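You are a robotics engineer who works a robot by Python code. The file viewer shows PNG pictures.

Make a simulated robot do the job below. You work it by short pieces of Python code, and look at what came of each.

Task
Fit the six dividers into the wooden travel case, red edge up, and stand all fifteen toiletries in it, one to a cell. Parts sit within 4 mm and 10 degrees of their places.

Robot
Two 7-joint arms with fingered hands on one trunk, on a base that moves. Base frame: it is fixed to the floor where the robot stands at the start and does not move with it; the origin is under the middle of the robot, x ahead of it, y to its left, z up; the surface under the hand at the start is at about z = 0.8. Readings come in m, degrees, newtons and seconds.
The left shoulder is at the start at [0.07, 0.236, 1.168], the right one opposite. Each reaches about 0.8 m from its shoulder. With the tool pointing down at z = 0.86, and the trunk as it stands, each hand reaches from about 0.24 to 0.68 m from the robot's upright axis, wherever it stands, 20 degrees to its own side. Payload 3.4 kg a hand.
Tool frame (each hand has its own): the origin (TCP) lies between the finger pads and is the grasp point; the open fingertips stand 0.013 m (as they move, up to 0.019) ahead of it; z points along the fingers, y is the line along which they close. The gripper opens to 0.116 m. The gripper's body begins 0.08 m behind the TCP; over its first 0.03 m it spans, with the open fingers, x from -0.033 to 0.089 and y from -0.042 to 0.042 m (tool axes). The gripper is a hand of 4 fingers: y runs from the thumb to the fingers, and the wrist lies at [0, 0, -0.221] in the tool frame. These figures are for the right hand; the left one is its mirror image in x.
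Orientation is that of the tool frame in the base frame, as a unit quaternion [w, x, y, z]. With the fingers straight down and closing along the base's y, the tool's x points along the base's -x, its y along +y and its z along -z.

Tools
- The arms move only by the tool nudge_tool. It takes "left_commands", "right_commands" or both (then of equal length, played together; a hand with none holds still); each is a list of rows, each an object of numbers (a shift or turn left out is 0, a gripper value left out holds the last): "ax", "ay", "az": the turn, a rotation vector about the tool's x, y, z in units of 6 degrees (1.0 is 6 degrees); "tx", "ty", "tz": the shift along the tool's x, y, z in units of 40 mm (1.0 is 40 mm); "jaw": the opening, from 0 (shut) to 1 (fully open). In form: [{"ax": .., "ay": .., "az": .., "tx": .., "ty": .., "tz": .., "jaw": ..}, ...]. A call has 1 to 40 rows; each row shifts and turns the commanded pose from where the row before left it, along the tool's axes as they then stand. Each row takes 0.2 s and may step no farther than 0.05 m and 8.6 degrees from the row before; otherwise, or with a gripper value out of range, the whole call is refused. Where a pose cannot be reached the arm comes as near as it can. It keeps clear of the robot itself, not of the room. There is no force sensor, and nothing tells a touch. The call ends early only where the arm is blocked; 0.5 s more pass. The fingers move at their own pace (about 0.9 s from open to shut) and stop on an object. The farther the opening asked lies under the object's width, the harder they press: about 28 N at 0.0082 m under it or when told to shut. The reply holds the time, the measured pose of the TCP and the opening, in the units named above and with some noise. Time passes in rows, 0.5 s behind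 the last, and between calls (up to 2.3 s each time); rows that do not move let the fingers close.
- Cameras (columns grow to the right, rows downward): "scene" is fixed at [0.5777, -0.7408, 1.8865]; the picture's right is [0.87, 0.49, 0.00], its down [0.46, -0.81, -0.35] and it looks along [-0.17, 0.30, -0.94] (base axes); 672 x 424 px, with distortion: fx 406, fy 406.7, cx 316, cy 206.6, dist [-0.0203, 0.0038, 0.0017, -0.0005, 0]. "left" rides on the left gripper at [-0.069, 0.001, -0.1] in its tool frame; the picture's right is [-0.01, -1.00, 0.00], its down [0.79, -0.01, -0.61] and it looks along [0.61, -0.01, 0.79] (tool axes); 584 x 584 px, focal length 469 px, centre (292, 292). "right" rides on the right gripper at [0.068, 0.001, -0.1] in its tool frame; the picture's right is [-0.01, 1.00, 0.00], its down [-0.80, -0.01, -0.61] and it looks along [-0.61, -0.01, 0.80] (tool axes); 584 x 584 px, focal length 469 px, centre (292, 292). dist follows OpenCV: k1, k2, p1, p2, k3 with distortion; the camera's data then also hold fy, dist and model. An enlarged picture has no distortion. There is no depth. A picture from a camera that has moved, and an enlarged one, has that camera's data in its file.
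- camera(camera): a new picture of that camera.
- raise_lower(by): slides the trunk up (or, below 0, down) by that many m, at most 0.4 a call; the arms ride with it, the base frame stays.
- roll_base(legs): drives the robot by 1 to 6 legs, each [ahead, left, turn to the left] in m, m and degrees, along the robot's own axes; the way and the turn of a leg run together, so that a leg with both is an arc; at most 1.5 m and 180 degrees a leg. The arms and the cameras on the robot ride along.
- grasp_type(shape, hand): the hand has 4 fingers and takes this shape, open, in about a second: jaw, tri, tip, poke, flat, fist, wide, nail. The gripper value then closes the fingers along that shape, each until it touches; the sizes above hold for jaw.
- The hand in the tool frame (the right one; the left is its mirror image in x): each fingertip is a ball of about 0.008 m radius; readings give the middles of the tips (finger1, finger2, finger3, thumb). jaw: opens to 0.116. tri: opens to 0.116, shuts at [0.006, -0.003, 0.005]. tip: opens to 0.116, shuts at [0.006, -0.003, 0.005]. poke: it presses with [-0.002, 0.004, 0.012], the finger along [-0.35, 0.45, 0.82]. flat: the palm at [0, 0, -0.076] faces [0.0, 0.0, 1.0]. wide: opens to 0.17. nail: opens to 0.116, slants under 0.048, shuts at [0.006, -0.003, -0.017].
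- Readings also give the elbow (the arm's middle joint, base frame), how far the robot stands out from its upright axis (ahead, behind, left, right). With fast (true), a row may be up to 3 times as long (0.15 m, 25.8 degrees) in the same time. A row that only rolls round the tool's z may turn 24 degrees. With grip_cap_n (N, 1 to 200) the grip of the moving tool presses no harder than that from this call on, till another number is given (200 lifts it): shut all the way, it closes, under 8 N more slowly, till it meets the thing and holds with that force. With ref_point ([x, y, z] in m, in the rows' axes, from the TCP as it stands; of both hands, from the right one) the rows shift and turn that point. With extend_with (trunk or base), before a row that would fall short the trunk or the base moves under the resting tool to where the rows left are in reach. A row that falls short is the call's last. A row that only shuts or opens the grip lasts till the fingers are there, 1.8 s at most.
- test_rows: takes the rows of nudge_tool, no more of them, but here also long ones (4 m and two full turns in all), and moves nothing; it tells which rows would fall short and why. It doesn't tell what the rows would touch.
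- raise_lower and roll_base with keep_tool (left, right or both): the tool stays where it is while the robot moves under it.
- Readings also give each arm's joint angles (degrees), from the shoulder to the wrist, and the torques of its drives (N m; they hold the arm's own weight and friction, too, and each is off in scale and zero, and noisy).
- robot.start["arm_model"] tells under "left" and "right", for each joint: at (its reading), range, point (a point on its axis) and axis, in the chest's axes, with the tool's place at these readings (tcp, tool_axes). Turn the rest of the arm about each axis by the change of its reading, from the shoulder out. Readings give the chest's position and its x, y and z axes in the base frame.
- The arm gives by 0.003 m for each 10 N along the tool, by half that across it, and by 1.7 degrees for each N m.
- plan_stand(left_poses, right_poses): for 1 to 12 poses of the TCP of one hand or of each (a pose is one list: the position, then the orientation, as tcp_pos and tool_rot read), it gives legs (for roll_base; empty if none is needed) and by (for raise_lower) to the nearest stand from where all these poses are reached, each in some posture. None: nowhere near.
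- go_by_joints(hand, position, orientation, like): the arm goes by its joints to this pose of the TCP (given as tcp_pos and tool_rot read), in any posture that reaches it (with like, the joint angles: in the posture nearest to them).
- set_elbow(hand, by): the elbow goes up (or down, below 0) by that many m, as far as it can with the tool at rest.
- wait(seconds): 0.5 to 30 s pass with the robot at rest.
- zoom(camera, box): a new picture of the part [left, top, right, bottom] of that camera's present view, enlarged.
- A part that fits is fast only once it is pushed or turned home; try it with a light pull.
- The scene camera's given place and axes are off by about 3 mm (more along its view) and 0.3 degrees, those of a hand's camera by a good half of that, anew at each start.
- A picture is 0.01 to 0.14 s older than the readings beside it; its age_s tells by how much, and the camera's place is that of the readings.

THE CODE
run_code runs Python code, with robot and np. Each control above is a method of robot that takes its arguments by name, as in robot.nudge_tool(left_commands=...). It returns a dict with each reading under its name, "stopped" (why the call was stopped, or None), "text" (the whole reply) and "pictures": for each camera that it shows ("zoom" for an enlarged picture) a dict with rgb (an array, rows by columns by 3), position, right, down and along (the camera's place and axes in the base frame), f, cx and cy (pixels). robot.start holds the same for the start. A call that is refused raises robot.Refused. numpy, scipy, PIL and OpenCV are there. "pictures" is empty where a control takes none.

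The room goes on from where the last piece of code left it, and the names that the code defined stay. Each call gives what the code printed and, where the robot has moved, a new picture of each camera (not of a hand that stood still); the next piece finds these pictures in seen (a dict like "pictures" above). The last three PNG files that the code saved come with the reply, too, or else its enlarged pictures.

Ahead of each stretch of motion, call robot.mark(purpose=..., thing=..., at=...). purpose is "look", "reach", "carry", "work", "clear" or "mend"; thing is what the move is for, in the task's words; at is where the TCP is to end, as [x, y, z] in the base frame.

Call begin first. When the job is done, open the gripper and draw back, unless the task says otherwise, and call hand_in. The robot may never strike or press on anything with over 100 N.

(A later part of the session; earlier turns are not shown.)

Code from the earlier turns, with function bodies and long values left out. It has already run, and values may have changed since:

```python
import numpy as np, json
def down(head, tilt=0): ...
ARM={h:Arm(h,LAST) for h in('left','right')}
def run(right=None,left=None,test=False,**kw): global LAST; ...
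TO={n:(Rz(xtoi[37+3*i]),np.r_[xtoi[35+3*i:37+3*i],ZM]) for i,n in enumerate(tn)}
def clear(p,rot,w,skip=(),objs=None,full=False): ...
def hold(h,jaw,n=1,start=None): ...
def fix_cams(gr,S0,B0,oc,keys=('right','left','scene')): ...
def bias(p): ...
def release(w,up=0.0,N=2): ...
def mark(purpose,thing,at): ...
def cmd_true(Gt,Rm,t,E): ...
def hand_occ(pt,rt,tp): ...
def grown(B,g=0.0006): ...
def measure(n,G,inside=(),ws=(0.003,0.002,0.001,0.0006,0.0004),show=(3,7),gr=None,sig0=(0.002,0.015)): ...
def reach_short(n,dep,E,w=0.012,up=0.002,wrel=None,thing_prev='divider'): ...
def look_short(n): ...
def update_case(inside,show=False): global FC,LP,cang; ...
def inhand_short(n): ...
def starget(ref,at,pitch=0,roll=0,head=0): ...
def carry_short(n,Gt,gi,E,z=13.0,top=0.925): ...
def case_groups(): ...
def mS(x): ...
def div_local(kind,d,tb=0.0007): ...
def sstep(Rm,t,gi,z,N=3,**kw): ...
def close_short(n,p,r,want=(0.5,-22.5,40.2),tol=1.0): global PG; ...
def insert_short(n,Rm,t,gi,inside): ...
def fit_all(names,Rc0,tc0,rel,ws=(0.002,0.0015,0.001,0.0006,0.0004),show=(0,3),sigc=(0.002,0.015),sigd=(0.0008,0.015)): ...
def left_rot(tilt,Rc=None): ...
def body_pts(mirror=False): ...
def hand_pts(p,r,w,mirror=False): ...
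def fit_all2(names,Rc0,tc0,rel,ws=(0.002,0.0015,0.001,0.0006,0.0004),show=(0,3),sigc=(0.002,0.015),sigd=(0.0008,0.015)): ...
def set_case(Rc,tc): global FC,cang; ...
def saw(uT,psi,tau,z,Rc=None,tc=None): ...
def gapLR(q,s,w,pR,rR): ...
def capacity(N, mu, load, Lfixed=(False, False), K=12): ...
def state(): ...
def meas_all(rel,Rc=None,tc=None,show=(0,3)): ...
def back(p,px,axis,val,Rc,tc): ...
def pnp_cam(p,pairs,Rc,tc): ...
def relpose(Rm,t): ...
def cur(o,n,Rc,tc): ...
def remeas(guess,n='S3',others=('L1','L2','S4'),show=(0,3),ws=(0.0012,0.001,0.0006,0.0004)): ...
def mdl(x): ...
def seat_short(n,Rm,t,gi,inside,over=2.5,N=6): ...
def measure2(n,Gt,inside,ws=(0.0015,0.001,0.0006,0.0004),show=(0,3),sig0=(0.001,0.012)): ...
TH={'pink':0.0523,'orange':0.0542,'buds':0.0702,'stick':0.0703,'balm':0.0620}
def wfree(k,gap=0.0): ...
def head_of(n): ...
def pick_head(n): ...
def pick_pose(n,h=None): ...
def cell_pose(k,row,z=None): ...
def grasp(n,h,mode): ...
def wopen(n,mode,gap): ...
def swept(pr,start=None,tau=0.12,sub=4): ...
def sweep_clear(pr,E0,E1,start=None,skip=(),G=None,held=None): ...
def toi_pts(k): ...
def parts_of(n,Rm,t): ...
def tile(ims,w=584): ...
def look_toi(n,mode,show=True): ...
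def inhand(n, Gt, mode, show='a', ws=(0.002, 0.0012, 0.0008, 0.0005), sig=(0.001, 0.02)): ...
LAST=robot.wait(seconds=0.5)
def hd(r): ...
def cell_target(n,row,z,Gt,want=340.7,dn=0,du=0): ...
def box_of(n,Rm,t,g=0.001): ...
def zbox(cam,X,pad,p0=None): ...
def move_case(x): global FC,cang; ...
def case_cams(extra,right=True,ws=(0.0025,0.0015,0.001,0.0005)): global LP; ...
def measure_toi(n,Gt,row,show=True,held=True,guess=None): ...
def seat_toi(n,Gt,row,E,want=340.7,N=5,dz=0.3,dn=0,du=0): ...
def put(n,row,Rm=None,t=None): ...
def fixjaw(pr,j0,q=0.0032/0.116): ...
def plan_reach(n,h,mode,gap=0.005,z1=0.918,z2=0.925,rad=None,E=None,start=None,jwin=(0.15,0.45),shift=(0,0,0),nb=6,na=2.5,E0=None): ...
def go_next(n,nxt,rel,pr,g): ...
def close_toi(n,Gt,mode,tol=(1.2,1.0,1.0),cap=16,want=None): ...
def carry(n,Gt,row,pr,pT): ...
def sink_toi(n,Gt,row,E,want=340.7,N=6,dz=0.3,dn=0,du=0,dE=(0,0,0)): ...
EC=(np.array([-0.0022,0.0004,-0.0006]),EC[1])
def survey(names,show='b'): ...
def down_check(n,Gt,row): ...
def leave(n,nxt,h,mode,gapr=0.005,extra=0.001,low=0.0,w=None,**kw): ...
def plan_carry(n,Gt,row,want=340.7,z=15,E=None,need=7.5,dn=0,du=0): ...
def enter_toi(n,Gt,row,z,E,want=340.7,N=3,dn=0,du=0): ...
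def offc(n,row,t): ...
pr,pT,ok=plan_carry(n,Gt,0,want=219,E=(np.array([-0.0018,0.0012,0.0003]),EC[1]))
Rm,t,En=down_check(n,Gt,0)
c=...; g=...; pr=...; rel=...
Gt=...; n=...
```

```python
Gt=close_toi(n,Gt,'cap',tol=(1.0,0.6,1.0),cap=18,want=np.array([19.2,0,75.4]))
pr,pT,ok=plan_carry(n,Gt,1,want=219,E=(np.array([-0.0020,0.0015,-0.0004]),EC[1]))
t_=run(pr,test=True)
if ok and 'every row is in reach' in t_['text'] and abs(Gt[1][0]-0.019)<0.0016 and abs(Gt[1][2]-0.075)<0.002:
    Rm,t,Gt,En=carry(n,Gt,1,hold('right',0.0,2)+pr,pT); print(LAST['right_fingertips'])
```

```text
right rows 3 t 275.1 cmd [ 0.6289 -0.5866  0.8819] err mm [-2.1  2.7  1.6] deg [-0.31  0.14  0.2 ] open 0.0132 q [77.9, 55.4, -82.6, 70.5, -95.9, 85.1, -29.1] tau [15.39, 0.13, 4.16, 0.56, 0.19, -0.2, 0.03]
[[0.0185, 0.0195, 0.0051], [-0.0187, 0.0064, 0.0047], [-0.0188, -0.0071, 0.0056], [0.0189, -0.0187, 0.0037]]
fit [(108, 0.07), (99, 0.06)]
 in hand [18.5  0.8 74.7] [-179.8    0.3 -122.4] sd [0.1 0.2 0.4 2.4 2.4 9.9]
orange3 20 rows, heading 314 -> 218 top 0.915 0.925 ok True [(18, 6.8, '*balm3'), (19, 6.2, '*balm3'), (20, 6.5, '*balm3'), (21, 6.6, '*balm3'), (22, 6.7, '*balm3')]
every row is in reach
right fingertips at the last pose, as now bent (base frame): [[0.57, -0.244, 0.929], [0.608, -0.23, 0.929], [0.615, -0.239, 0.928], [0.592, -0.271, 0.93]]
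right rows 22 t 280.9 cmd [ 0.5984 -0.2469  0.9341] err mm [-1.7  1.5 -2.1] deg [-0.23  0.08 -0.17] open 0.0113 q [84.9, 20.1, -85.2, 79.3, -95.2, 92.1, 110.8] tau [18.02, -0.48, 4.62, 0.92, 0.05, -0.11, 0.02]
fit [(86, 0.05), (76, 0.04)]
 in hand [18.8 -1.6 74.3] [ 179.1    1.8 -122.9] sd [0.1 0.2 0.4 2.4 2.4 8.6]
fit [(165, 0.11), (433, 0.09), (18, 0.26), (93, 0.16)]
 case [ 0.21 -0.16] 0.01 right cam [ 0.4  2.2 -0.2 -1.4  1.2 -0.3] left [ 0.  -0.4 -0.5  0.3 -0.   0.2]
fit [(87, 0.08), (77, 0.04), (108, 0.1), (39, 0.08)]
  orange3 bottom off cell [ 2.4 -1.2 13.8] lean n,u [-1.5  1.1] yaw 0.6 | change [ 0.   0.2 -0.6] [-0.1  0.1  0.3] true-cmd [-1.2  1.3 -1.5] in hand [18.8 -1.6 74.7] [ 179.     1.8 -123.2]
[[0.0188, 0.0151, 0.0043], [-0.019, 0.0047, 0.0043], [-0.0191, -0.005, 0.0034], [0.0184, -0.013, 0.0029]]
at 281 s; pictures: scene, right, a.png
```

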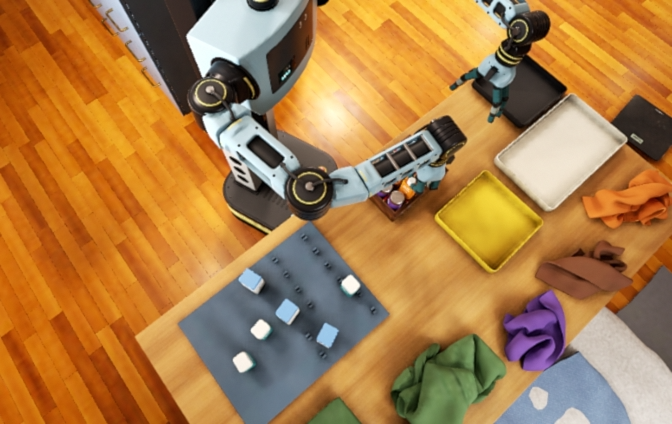

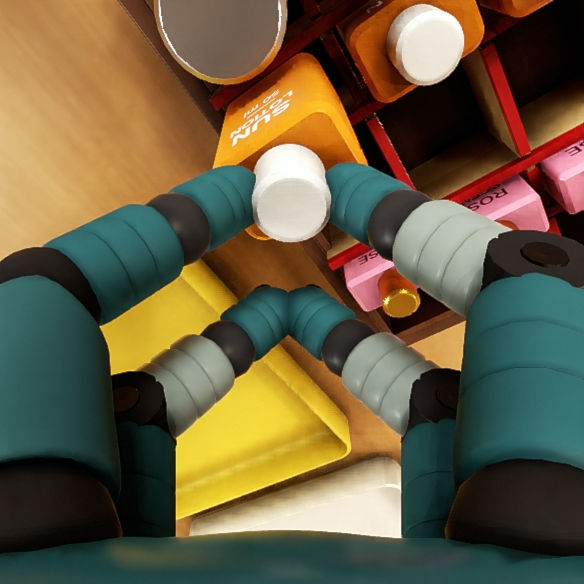

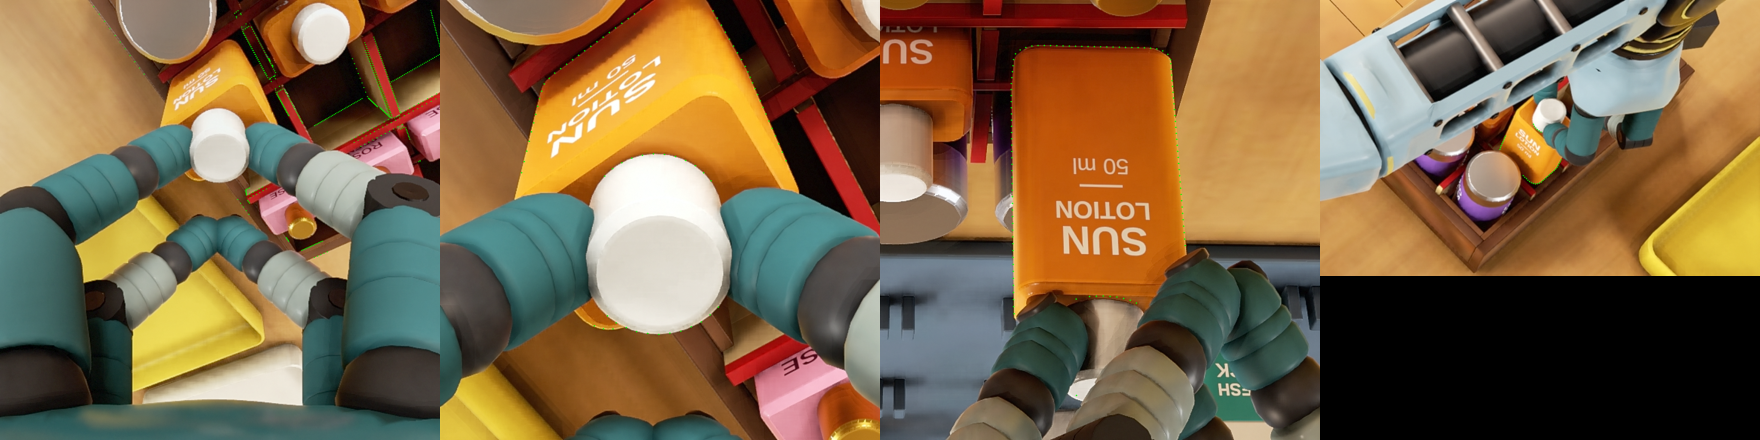

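```python
F=enter_toi(n,Gt,1,3.0,(np.array([-0.0016,0.0014,-0.0008]),En[1]),want=219)
Rm,t,En=down_check(n,Gt,1); o=offc(n,1,t)
if o[2]<6.0 and np.abs(o[:2]).max()<1.7 and abs(F[2])<5:
    F=seat_toi(n,Gt,1,(En[0]*[1,1,0]+[0,0,-0.0002],En[1]),want=219,dz=0.0)
    Rm,t,En=down_check(n,Gt,1)
```

```text
right rows 3 t 281.8 cmd [ 0.5984 -0.2473  0.9227] err mm [-1.9  1.4 -0.7] deg [-0.29 -0.06 -0.04] open 0.0113 q [83.5, 20.7, -85.0, 78.8, -94.8, 90.8, 110.2] tau [18.12, -1.42, 4.4, 0.47, 0.09, -0.11, 0.02]
 force [-0.  -0.2  0.4]
fit [(135, 0.08), (446, 0.09), (8, 0.25), (81, 0.15)]
 case [-0.02  0.01] 0.0 right cam [ 0.5  0.5 -0.5  0.   0.3  0.8] left [-0.  -0.1 -0.1 -0.1  0.1 -0. ]
  orange3 bottom off cell [ 0.6 -0.5  4.2] lean [-0.1  0.1] true-cmd [-1.3  0.9  0.4]
right rows 5 t 283.2 cmd [ 0.5981 -0.2468  0.8869] err mm [ 0.8  1.2 -0.7] deg [-0.06  0.2   0.16] open 0.0106 q [80.3, 20.2, -86.6, 77.4, -96.8, 87.2, 109.5] tau [17.88, -1.44, 4.44, 0.91, 0.12, -0.19, 0.02]
 force [ 0.1 -0.5  0.2]
fit [(102, 0.1), (464, 0.1), None, (61, 0.13)]
 case [0.08 0.  ] -0.01 right cam [-0.3  1.4 -0.8 -0.3  1.5 -1. ] left [ 0.  -0.  -0.1 -0.2  0.1  0.1]
  orange3 bottom off cell [ -0.9   1.2 -31.2] lean [ 0.3 -0.2] true-cmd [-1.4  2.   0.8]
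at 283 s; pictures: scene, right, a.png
```

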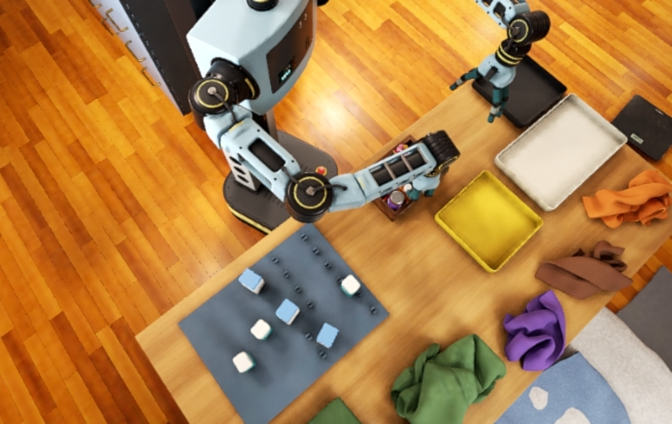

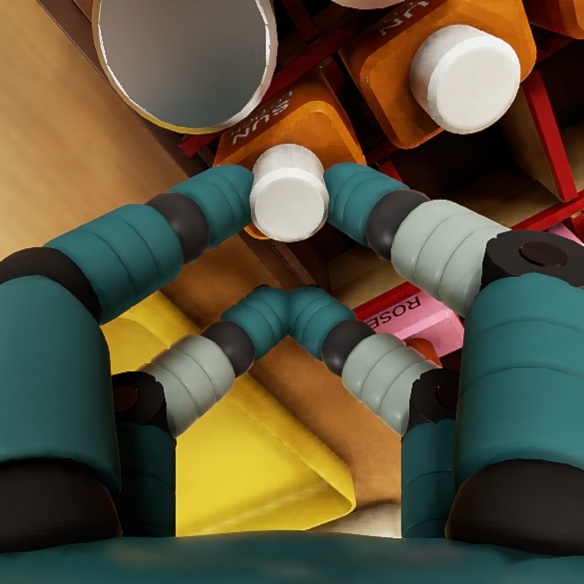

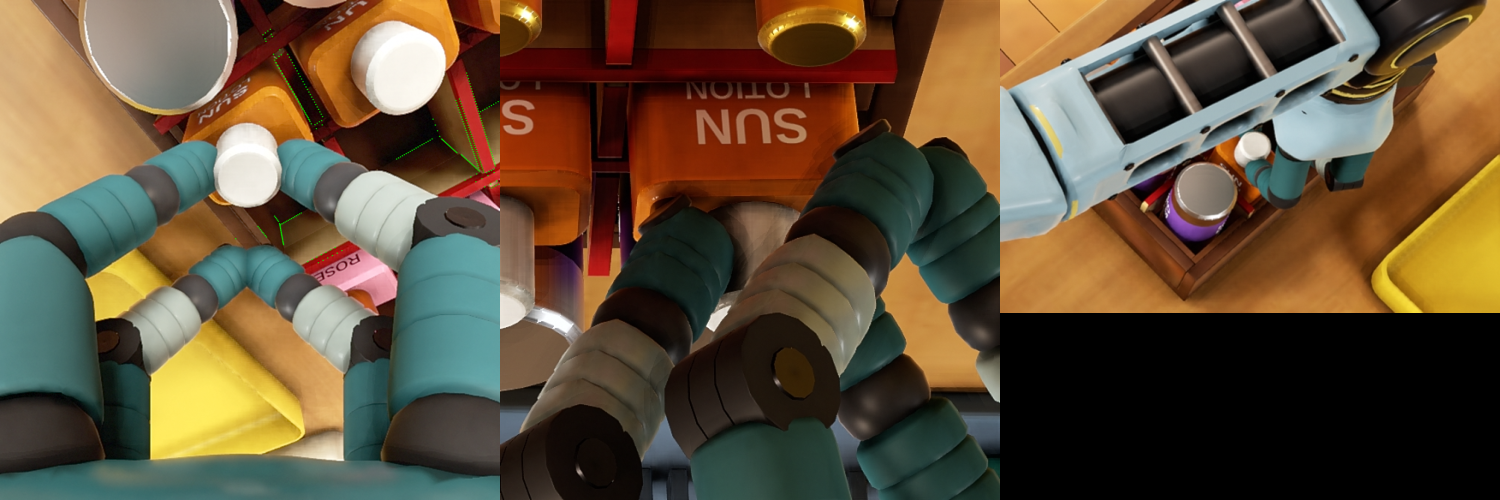

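```python
put(n,1,Rm,t)
for m in ['buds1','buds2','buds3','stick1','stick2','stick3']:
    h=pick_head(m); g_,s_=grasp(m,h,'body'); print(m,round(h),round(wopen(m,'body',0.006)*1000,1),clear(g_,s_,wopen(m,'body',0.006),full=True))
for k in ['buds','stick']:
    for a_,rw in zip('ABC',(1,0,-1)): TO[k+a_]=cell_pose(k,rw)
for k in ['buds','stick']:
    s_=down(340.7); g_=TO[k+'B'][1]+[0,0,TH[k]+0.005]
    for gp in(-0.002,0.0,0.002,0.003,0.004,0.005): print(k,gp,round(wfree(k,gp)*1000,1),clear(g_,s_,wfree(k,gp),skip=(k+'B',)+(('stickA','stickB','stickC') if k=='buds' else ()),full=True))
for k in ['buds','stick']:
    for a_ in 'ABC': TO.pop(k+a_)
```

```text
buds1 267 56.8 {'buds1': 6.0, 'buds2': 50.6, 'stick1': 51.4, 'stick2': 126.9}
buds2 354 56.8 {'stick1': 6.0, 'buds2': 6.0, 'buds3': 64.5, 'buds1': 71.5}
buds3 361 56.8 {'buds3': 6.0, 'stick3': 65.6, 'buds2': 66.6, 'stick1': 101.7}
stick1 259 41.6 {'stick1': 6.0, 'buds2': 23.5, 'stick2': 38.2, 'buds1': 47.6}
stick2 335 41.6 {'stick2': 6.0, 'stick1': 16.0, 'buds2': 78.1, 'buds1': 118.7}
stick3 339 41.6 {'stick3': 6.0, 'buds3': 60.6, 'buds2': 88.9}
buds -0.002 39.8 {'orange2': 2.4, 'budsA': 2.4, 'budsC': 2.4, 'pink2': 4.7}
buds 0.0 44.2 {'orange2': 1.8, 'budsA': 3.9, 'budsC': 3.9, 'pink2': 4.2}
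buds 0.002 48.4 {'orange2': 1.6, 'orange3': 3.9, 'pink2': 4.0, 'orange1': 4.9}
buds 0.003 50.5 {'orange2': 1.5, 'orange3': 3.8, 'pink2': 3.9, 'orange1': 4.7}
buds 0.004 52.6 {'orange2': 1.2, 'pink2': 3.7, 'orange3': 3.8, 'orange1': 4.6}
buds 0.005 54.7 {'orange2': 1.0, 'pink2': 3.5, 'orange3': 3.8, 'orange1': 4.6}
stick -0.002 24.0 {'stickA': 2.7, 'stickC': 2.7, 'pink2': 4.6, 'pink1': 7.5}
stick 0.0 28.6 {'pink2': 4.2, 'stickC': 4.2, 'stickA': 4.2, 'pink1': 6.8}
stick 0.002 33.0 {'pink2': 3.7, 'stickC': 5.8, 'stickA': 5.8, 'pink1': 6.4}
stick 0.003 35.2 {'pink2': 3.5, 'pink1': 6.3, 'stickC': 6.6, 'stickA': 6.6}
stick 0.004 37.4 {'pink2': 3.3, 'pink1': 6.2, 'pink3': 6.7, 'stickC': 7.5}
stick 0.005 39.5 {'pink2': 3.1, 'pink1': 6.2, 'pink3': 6.7, 'stickC': 8.3}
at 283 s; pictures: none, as the robot has not moved
```

```python
rel,pr,g,c=leave(n,'buds1',pick_head('buds1'),'body',gapr=0.004,gap=0.007,E=(-0.0005,0.0006,0.0020),z1=0.925,rad=[(0.02,0.05),(0.05,0.018)],na=3,low=0.0008)
t_=run(rel+pr,test=True)
if 'every row is in reach' in t_['text'] and c[2:].min()>2.5:
    go_next('orange3','buds1',rel[-1:] if False else rel,pr,g); n='buds1'
    survey(['orange3']); p,r,Gt=look_toi(n,'body')
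```

```text
release opening 28.2 {'orange3': 0.7, 'balm3': 6.0, 'orange2': 6.3, 'S4': 18.7} if 2.5 wider {'orange3': 1.3, 'orange2': 5.7, 'balm3': 6.1, 'S4': 18.5}
buds1 16 rows; jaw 59.9 clearance [(0, 0.7, 'orange3'), (1, 1.4, 'orange3'), (2, 2.7, 'orange3'), (14, 10.4, 'buds1'), (15, 7.0, 'buds1'), (16, 6.8, 'buds1'), (17, 7.0, 'buds1'), (18, 7.0, 'buds1')]
every row is in reach
right fingertips at the last pose, as now bent (base frame): [[0.328, -0.688, 0.88], [0.34, -0.65, 0.88], [0.35, -0.651, 0.88], [0.357, -0.689, 0.881]]
right rows 2 t 284.7 cmd [ 0.5981 -0.2468  0.8861] err mm [-0.6  1.1  0.5] deg [-0.06  0.2   0.16] open 0.0292 q [80.2, 20.3, -86.7, 77.6, -96.8, 87.1, 109.5] tau [18.18, -0.97, 4.31, 1.19, 0.2, -0.09, 0.01]
right rows 16 t 289.0 cmd [ 0.3453 -0.6701  0.8828] err mm [-2.1  2.   2. ] deg [ 0.07  0.21 -0.07] open 0.0587 q [77.9, 118.0, -93.2, 125.7, -93.5, 75.4, 11.2] tau [0.01, 0.72, 4.07, 0.37, 0.05, -0.09, 0.04]
fit [(413, 0.09), (407, 0.18), (342, 0.13)]
 case [-0.27  0.14] -0.02 right cam [-0.  0.  0.  0. -0. -0.] left [-0.1  0.7  0.8 -0.3 -0.1 -0.1]
fit [(87, 0.05), (96, 0.07)]
  placed orange3 off [ -1.4   1.1 -32.1] yaw -0.2 sd [0.1 0.1 0.1]
fit [(126, 0.05), (104, 0.02)]
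cam [ 0.3  1.5 -0.1 -0.5  0.4 -0.2] obj [ 0.   -0.09] -0.08 true-cmd [-2.   2.2  3.3] in hand [ 1.7 -1.7 76.5] [179.9  -0.1 179.9] {'buds1': 5.2, 'buds2': 51.8, 'stick1': 53.2, 'stick2': 128.5}
at 289 s; pictures: scene, right, b.png, a.png
```

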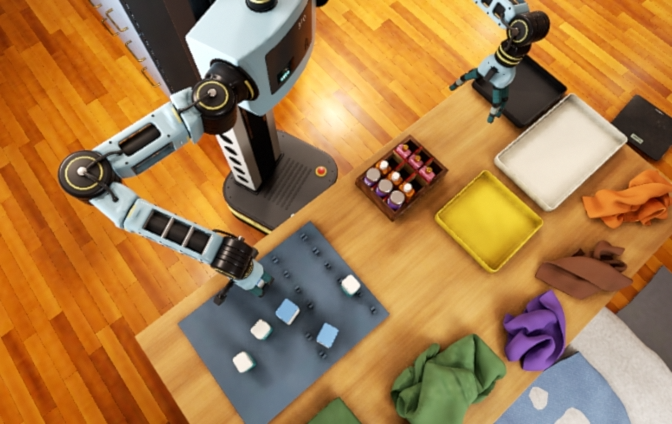

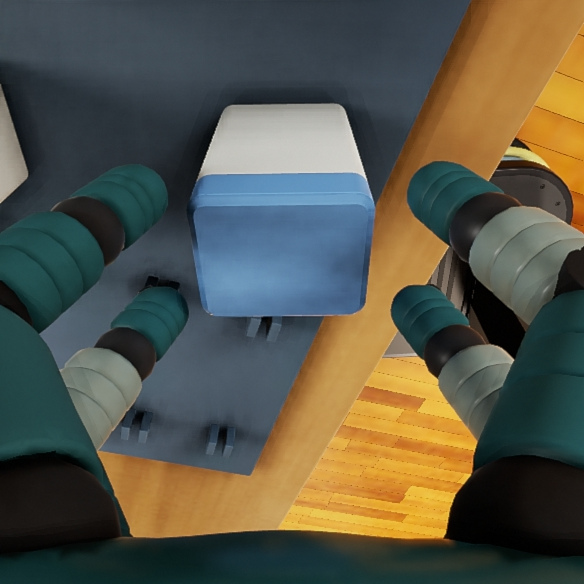

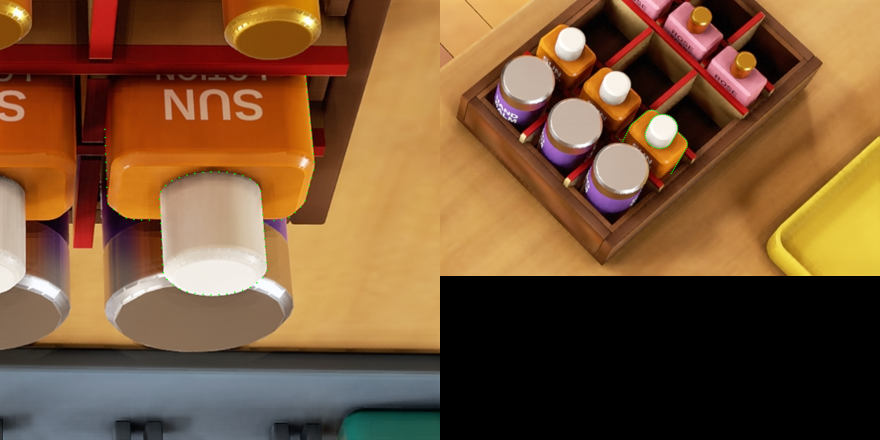

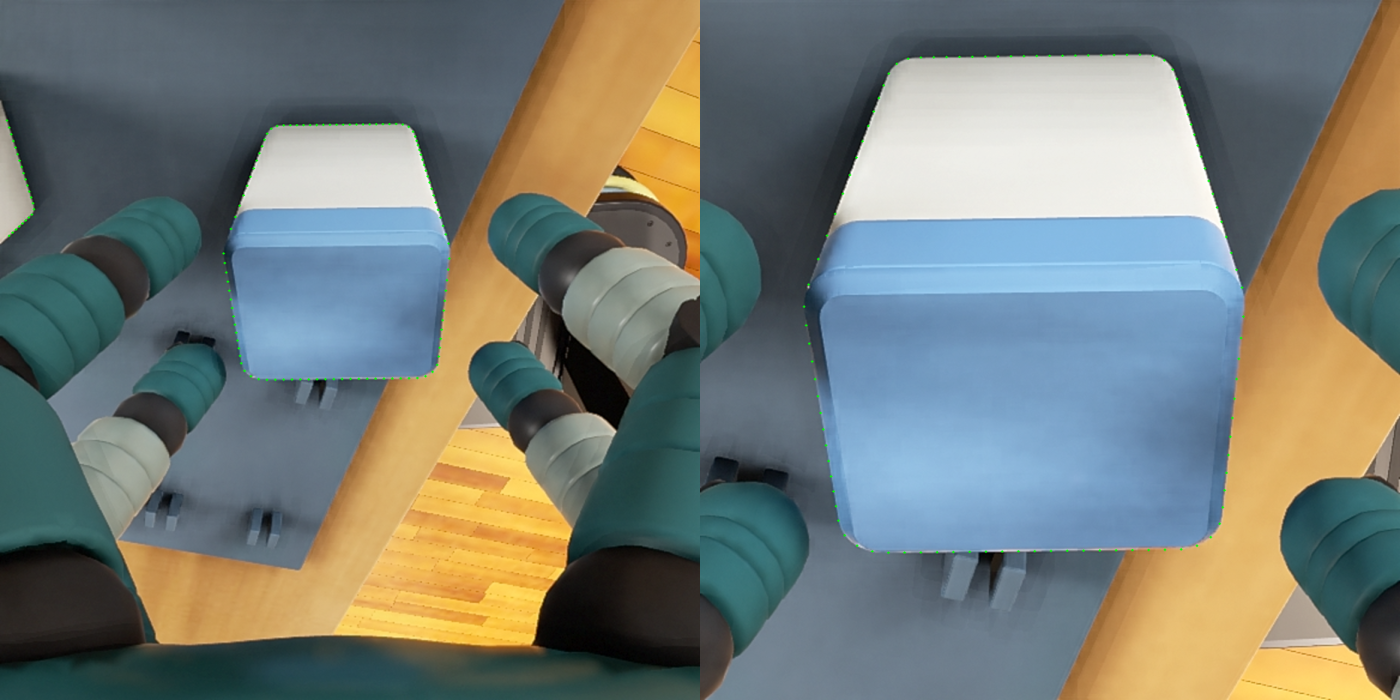

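```python
Gt=close_toi(n,Gt,'body',tol=(0.8,0.8,1.0),cap=12,want=np.array([0.1,0,75.3]))
pr,pT,ok=plan_carry(n,Gt,-1,E=(np.array([-0.0018,0.0010,-0.0004]),EC[1]))
t_=run(pr,test=True)
```

```text
right rows 3 t 290.4 cmd [ 0.3469 -0.6718  0.8816] err mm [-0.9  2.8  2.9] deg [0.07 0.21 0.09] open 0.04 q [77.8, 117.5, -93.2, 124.9, -93.4, 75.2, 10.9] tau [0.46, 0.91, 4.47, 0.51, 0.07, -0.12, 0.02]
[[0.0187, 0.027, 0.0046], [-0.0189, 0.0284, 0.004], [-0.0185, -0.0273, 0.0039], [0.0187, -0.0274, 0.0049]]
fit [(105, 0.05), (105, 0.02)]
 in hand [-0.3 -0.4 74.8] [179.6  -0.3 179.8] sd [0.2 0.1 0.2 2.3 3.7 5.6]
buds1 18 rows, heading 267 -> 340 top 0.908 0.915 ok True [(16, 7.4, '*orange1'), (17, 5.5, '*pink1'), (18, 5.5, '*pink1'), (19, 5.6, '*pink1'), (20, 5.6, '*pink1')]
every row is in reach
right fingertips at the last pose, as now bent (base frame): [[0.52, -0.218, 0.93], [0.484, -0.206, 0.93], [0.502, -0.155, 0.93], [0.538, -0.167, 0.929]]
at 290 s; pictures: scene, right, a.png
```

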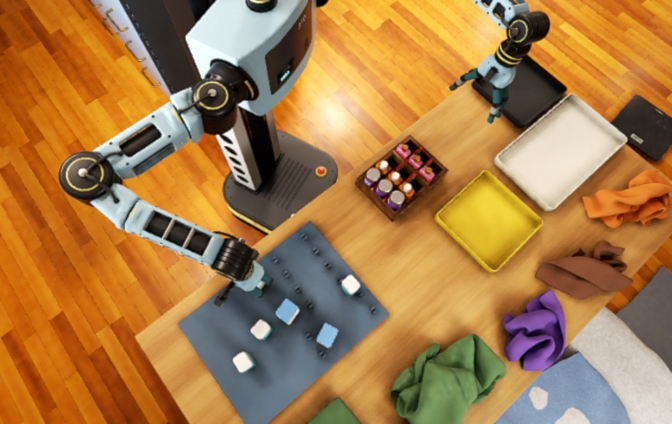

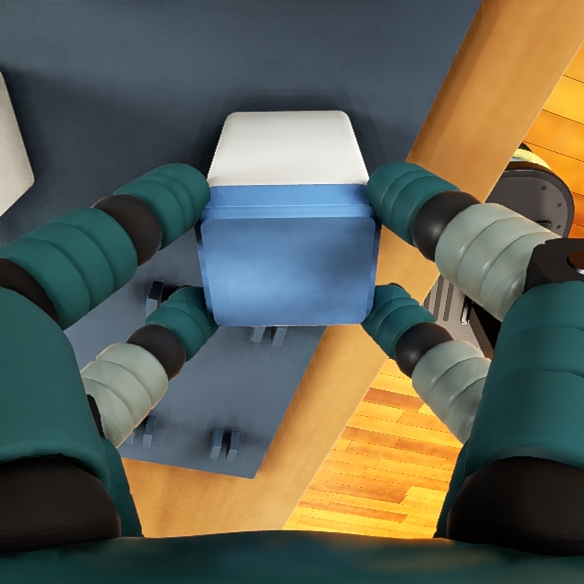

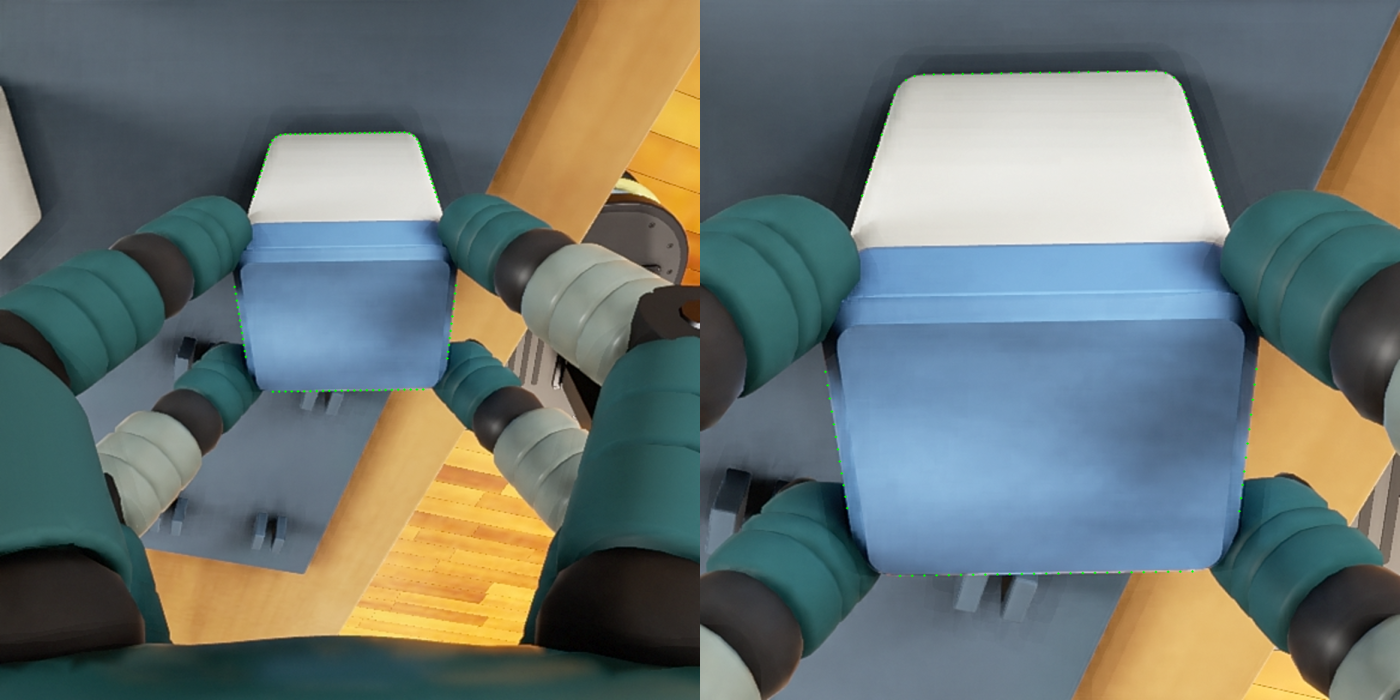

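```python
Rm,t,Gt,En=carry(n,Gt,-1,pr,pT); print(LAST['right_fingertips'])
```

```text
right rows 18 t 295.1 cmd [ 0.5127 -0.1872  0.9344] err mm [-2.4  2.9 -0.9] deg [-0.28  0.02 -0.13] open 0.0399 q [83.9, 16.4, -84.7, 94.6, -95.4, 94.3, 7.7] tau [15.93, -0.64, 4.74, 0.88, 0.09, -0.09, -0.02]
fit [(104, 0.05), (104, 0.03)]
 in hand [-0.  -0.6 74.6] [179.5  -0.8 179.6] sd [0.2 0.1 0.2 2.3 3.9 5.4]
fit [(164, 0.11), (421, 0.1), (348, 0.23), (375, 0.13)]
 case [-0.01 -0.03] -0.0 right cam [-0.2  0.3  0.1 -0.5  0.9 -0.5] left [-0.2 -0.7 -0.8  0.6 -0.2  0.1]
fit [(104, 0.06), (104, 0.03), (79, 0.03), (58, 0.04)]
  buds1 bottom off cell [-1.2  2.  15.6] lean n,u [-0.4  0.1] yaw -0.0 | change [0.1 0.1 0.1] [ 0.  -0.1 -0. ] true-cmd [-2.5  3.2 -0. ] in hand [-0.1 -0.6 74.6] [179.5  -0.7 179.6]
[[0.0187, 0.027, 0.0046], [-0.0189, 0.0284, 0.004], [-0.0185, -0.0273, 0.0039], [0.0198, -0.0258, 0.0039]]
at 295 s; pictures: scene, right, a.png
```

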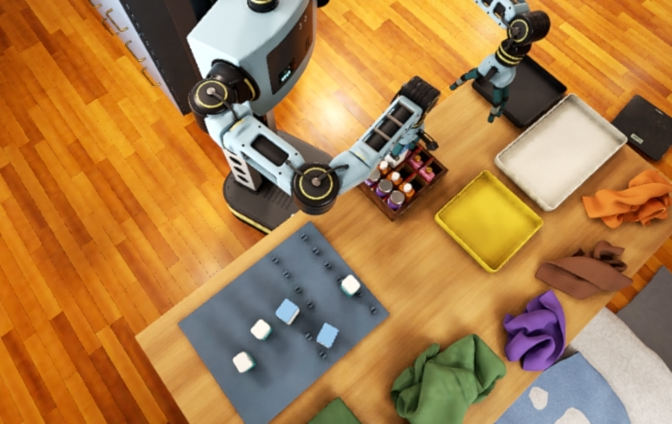

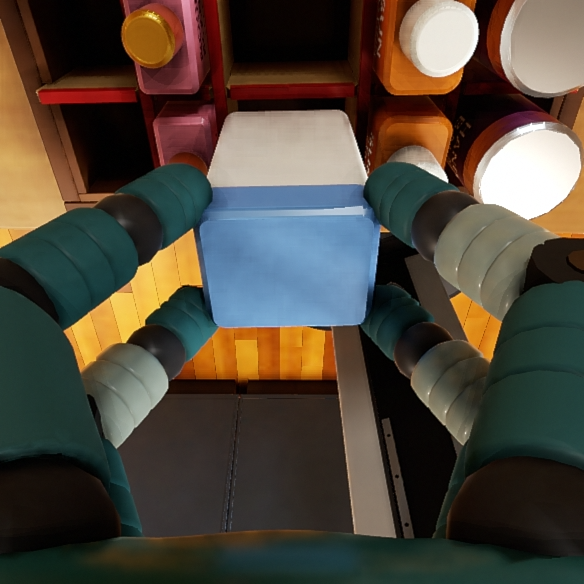

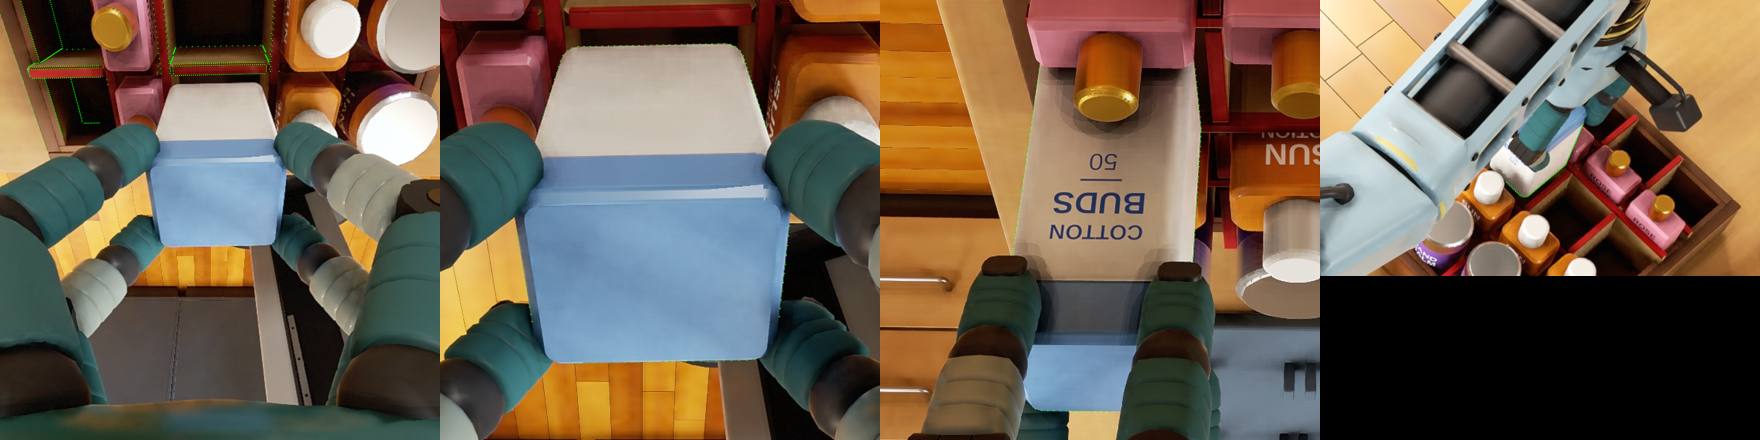

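```python
F=enter_toi(n,Gt,-1,3.0,(np.array([-0.0024,0.0020,0.0002]),En[1]),dn=-0.3)
Rm,t,En=down_check(n,Gt,-1); o=offc(n,-1,t)
if o[2]<6.0 and np.abs(o[:2]).max()<1.7 and abs(F[2])<5:
    F=seat_toi(n,Gt,-1,(En[0]*[1,0.6,0]+[0,0,0.0006],En[1]),dz=0.0,dn=-0.3)
    Rm,t,En=down_check(n,Gt,-1)
```

```text
right rows 3 t 296.2 cmd [ 0.5133 -0.1884  0.9216] err mm [-2.3  1.6 -0.1] deg [-0.04  0.07 -0.05] open 0.0399 q [82.7, 17.2, -85.4, 94.8, -96.1, 93.0, 7.0] tau [15.74, -1.24, 4.45, 0.86, -0.01, -0.16, 0.07]
 force [-0.3 -0.4  1. ]
fit [(149, 0.12), (414, 0.09), (321, 0.24), (366, 0.14)]
 case [0.   0.01] -0.0 right cam [ 0.2  0.6 -0.9 -0.6  0.4 -0.4] left [ 0.  -0.  -0.1 -0.1  0.1 -0. ]
  buds1 bottom off cell [-0.  -0.3  3.7] lean [ 0.1 -0.2] true-cmd [-2.2  1.3  0.9]
right rows 5 t 297.7 cmd [ 0.5131 -0.1872  0.886 ] err mm [-1.3  1.3 -0.9] deg [-0.4  -0.18 -0.11] open 0.0399 q [79.8, 16.6, -88.3, 93.7, -99.5, 89.8, 6.8] tau [15.53, -1.46, 4.47, 0.91, 0.12, -0.13, -0.04]
 force [ 0.5 -0.  -0.1]
fit [(93, 0.13), (386, 0.09), (258, 0.22), (326, 0.13)]
 case [0.   0.01] -0.02 right cam [ 0.4  0.9  0.  -0.4  1.4 -1.3] left [-0.1  0.1 -0.  -0.2 -0.   0.1]
  buds1 bottom off cell [ -0.6  -0.6 -32.3] lean [-0.2  0.1] true-cmd [-2.9  0.6  0.5]
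at 298 s; pictures: scene, right, a.png
```

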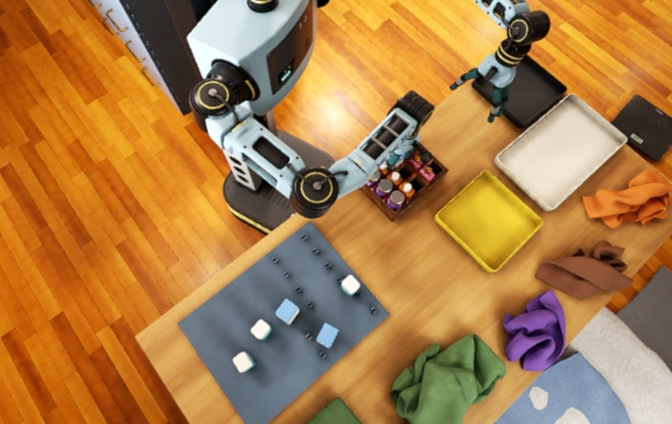

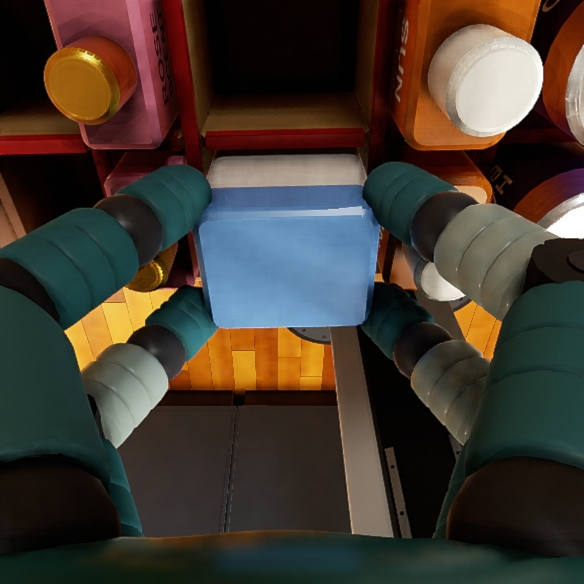

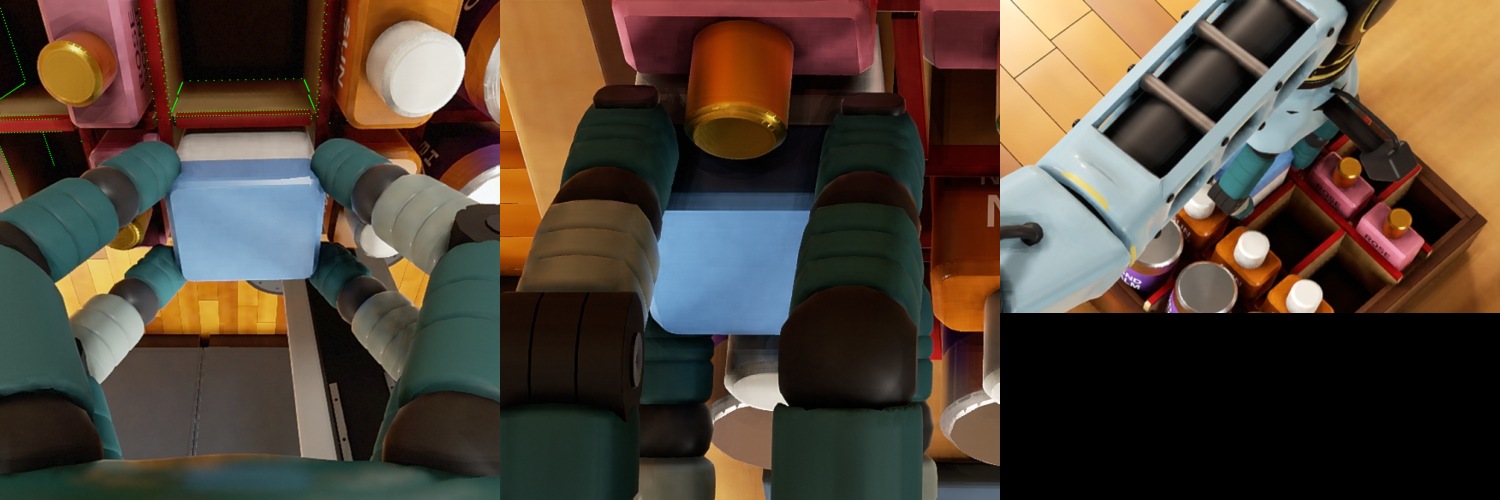

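```python
put(n,-1,Rm,t)
rel,pr,g,c=leave(n,'buds2',pick_head('buds2'),'body',w=0.0492,gap=0.0055,E=(-0.0012,0.0012,0.0022),z1=0.928,rad=[(0.018,0.05),(0.05,0.018)],na=3.2)
t_=run(rel+pr,test=True)
print([np.round(p-ARM['right'].p,4).tolist() for p,r,j in pr[:4]])
```

```text
release opening 49.2 {'orange1': 1.1, 'buds1': 1.5, 'pink1': 2.9, 'orange2': 3.4} if 2.5 wider {'orange1': 0.9, 'pink1': 2.8, 'orange2': 3.2, 'buds1': 3.2}
buds2 17 rows; jaw 56.8 clearance [(0, 1.1, 'orange1'), (1, 1.4, 'buds1'), (2, 1.6, 'buds1'), (3, 10.7, 'buds1'), (15, 8.7, 'buds2'), (16, 5.5, 'buds2'), (17, 5.3, 'buds2'), (18, 5.5, 'buds2'), (19, 5.6, 'buds2')]
every row is in reach
right fingertips at the last pose, as now bent (base frame): [[0.48, -0.718, 0.88], [0.442, -0.715, 0.88], [0.448, -0.662, 0.88], [0.485, -0.667, 0.88]]
[[0.0, 0.0, 0.0072], [-0.0001, -0.0009, 0.0286], [-0.0032, -0.0329, 0.0412], [-0.0076, -0.0786, 0.0416]]
at 298 s; pictures: scene
```

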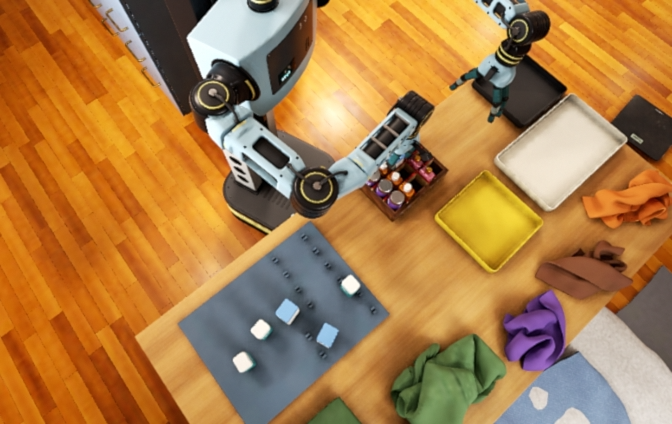

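```python
go_next('buds1','buds2',rel,pr,g); n='buds2'
survey(['buds1','orange1']); p,r,Gt=look_toi(n,'body')
```

```text
right rows 1 t 299.1 cmd [ 0.5131 -0.1872  0.886 ] err mm [-1.2  1.6 -1.2] deg [-0.4  -0.18 -0.11] open 0.0484 q [79.8, 16.6, -88.3, 93.6, -99.5, 89.8, 6.8] tau [16.25, -0.82, 4.5, 1.27, 0.11, -0.07, 0.04]
right rows 17 t 303.9 cmd [ 0.4646 -0.6911  0.8826] err mm [0.  1.  1.5] deg [0.01 0.04 0.06] open 0.0556 q [71.8, 92.9, -82.7, 99.9, -90.9, 79.1, -76.6] tau [5.86, 1.59, 4.6, 0.36, 0.04, -0.16, 0.07]
fit [(441, 0.1), (446, 0.18), (404, 0.14)]
 case [0.02 0.  ] 0.03 right cam [-0.  0.  0. -0. -0. -0.] left [ 0.3  0.6  0.9 -0.3  0.3 -0.3]
fit [(84, 0.03), (76, 0.08)]
  placed buds1 off [ -1.   -0.7 -32. ] yaw 0.1 sd [0.1 0.1 0.1]
fit [(47, 0.07), (90, 0.09)]
  placed orange1 off [ -0.8   0.3 -32. ] yaw -2.2 sd [0.1 0.1 0.1]
fit [(116, 0.04), (116, 0.02)]
cam [ 0.   0.4 -0.1 -0.8  0.1  0. ] obj [ 0.13 -0.03] -0.0 true-cmd [0.1 0.7 1.7] in hand [-1.1 -0.3 74.7] [179.9   0.1  -0.1] {'buds2': 5.0, 'stick1': 6.0, 'buds3': 63.0, 'stick2': 82.2}
at 304 s; pictures: scene, right, b.png, a.png
```

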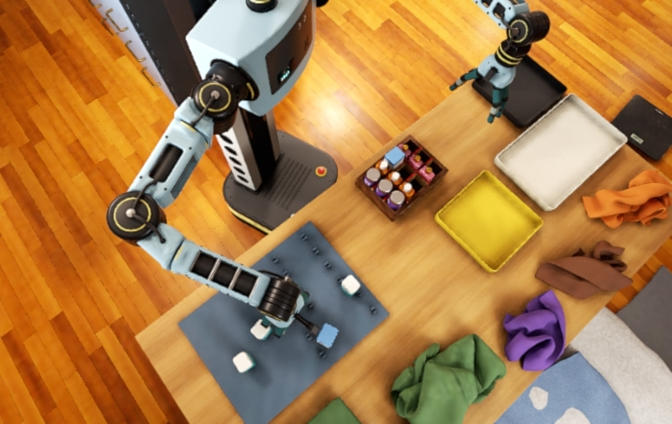

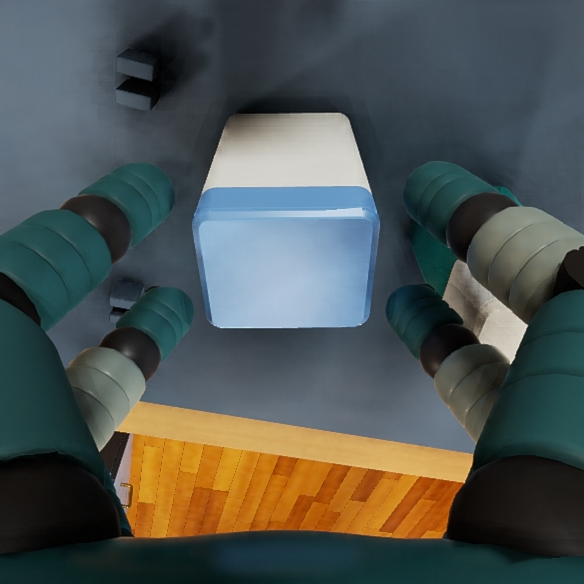

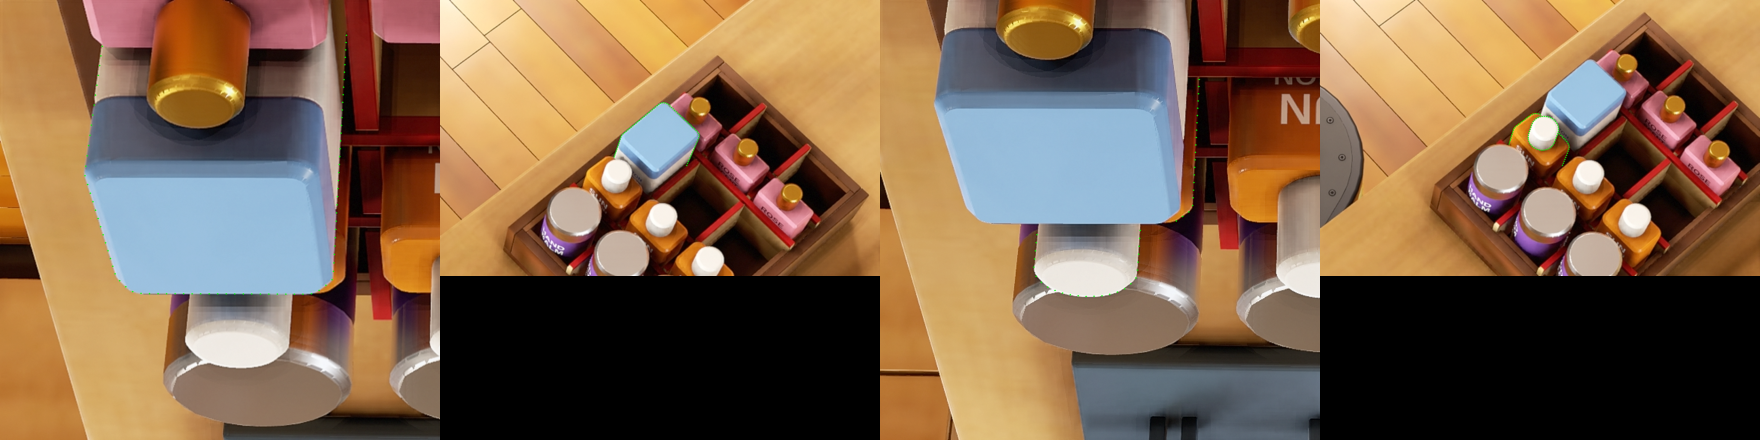

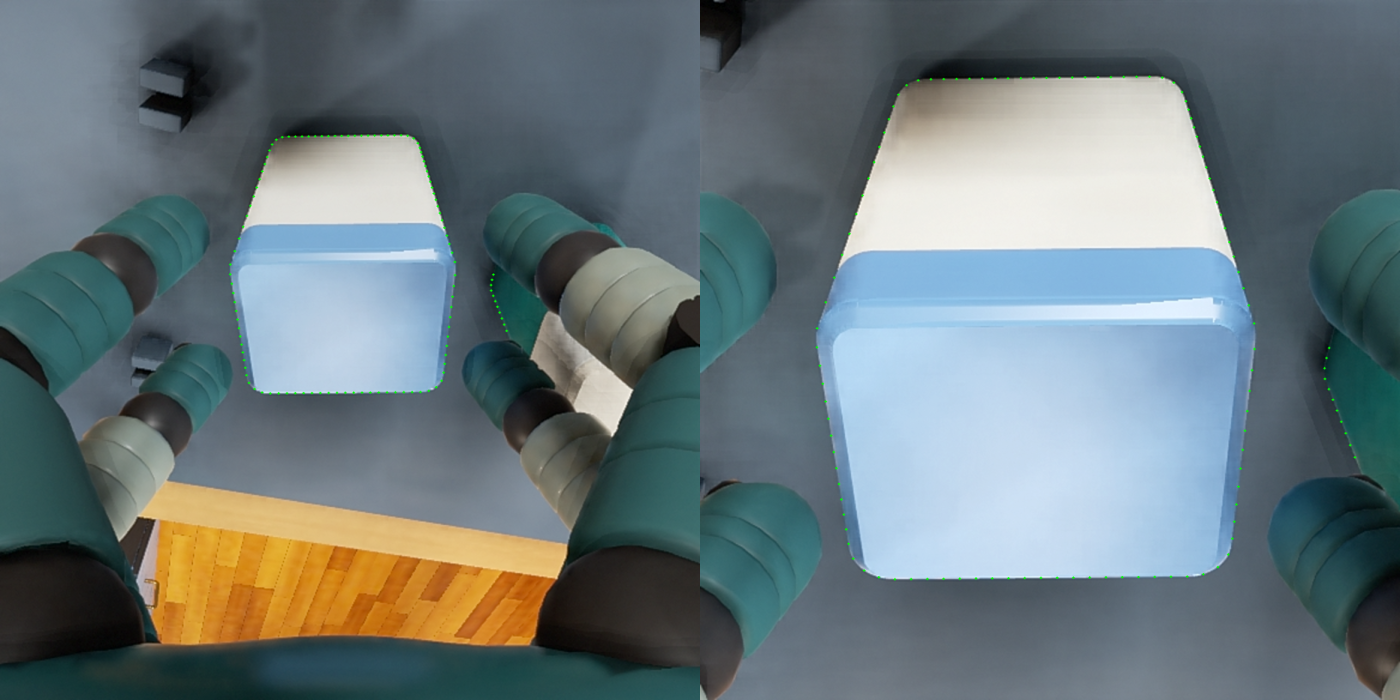

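```python
Gt=close_toi(n,Gt,'body',tol=(0.8,0.8,1.0),cap=12,want=np.array([-0.1,0,75.3]))
pr,pT,ok=plan_carry(n,Gt,0,E=(np.array([-0.0020,0.0018,-0.0004]),EC[1]),dn=-0.3)
t_=run(pr,test=True)
if ok and 'every row is in reach' in t_['text'] and np.abs(Gt[1][:2]).max()<0.0016 and abs(Gt[1][2]-0.075)<0.002:
    Rm,t,Gt,En=carry(n,Gt,0,pr,pT); print(LAST['right_fingertips'])
```

```text
right rows 3 t 305.4 cmd [ 0.4636 -0.691   0.8826] err mm [0.1 0.6 2.6] deg [0.01 0.04 0.06] open 0.0402 q [71.7, 93.2, -82.6, 100.3, -91.0, 79.1, -76.4] tau [6.62, 1.46, 4.67, 0.23, 0.11, -0.14, 0.03]
[[0.0187, 0.028, 0.0038], [-0.019, 0.0267, 0.0042], [-0.0185, -0.0263, 0.0035], [0.0189, -0.0277, 0.0035]]
fit [(106, 0.04), (106, 0.02)]
 in hand [ 1.   0.1 74.9] [-179.8    0.2    0.3] sd [0.2 0.1 0.2 2.3 3.4 5.4]
buds2 18 rows, heading 354 -> 341 top 0.908 0.915 ok True [(16, 7.3, '*orange2'), (17, 6.5, '*orange2'), (18, 6.6, '*orange2'), (19, 6.8, '*orange2'), (20, 6.9, '*orange2')]
every row is in reach
right fingertips at the last pose, as now bent (base frame): [[0.561, -0.234, 0.93], [0.526, -0.221, 0.93], [0.543, -0.17, 0.93], [0.579, -0.182, 0.93]]
right rows 18 t 310.3 cmd [ 0.5538 -0.202   0.9345] err mm [-0.2  3.   0.9] deg [-0.46 -0.05  0.23] open 0.0402 q [84.5, 16.4, -84.4, 86.2, -95.7, 93.8, -1.5] tau [16.76, -0.52, 4.76, 1.17, -0.01, -0.14, -0.04]
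fit [(105, 0.14), (105, 0.1)]
 in hand [ 2.7 -0.2 73.9] [-179.7    3.6    0.3] sd [0.3 0.1 0.4 3.4 5.1 6.7]
fit [(151, 0.1), (361, 0.1), (208, 0.23), (273, 0.15)]
 case [ 0.   -0.01] -0.01 right cam [ 1.2  0.1 -0.5  0.2  1.3  1.2] left [-0.2 -0.7 -0.7  0.6 -0.2  0.2]
fit [(109, 0.15), (108, 0.13), (66, 0.49), (65, 0.19)]
  buds2 bottom off cell [ 2.7  0.5 18.2] lean n,u [-3.4  0.2] yaw -0.5 | change [-0.1 -0.3 -0.3] [-0.1  0.2 -0.4] true-cmd [-0.7  1.8  1.9] in hand [ 2.6 -0.2 74. ] [-179.7    3.4    0.7]
[[0.0187, 0.028, 0.0038], [-0.0186, 0.0264, 0.0041], [-0.0196, -0.0268, 0.0047], [0.0189, -0.0277, 0.0035]]
at 310 s; pictures: scene, right, a.png
```

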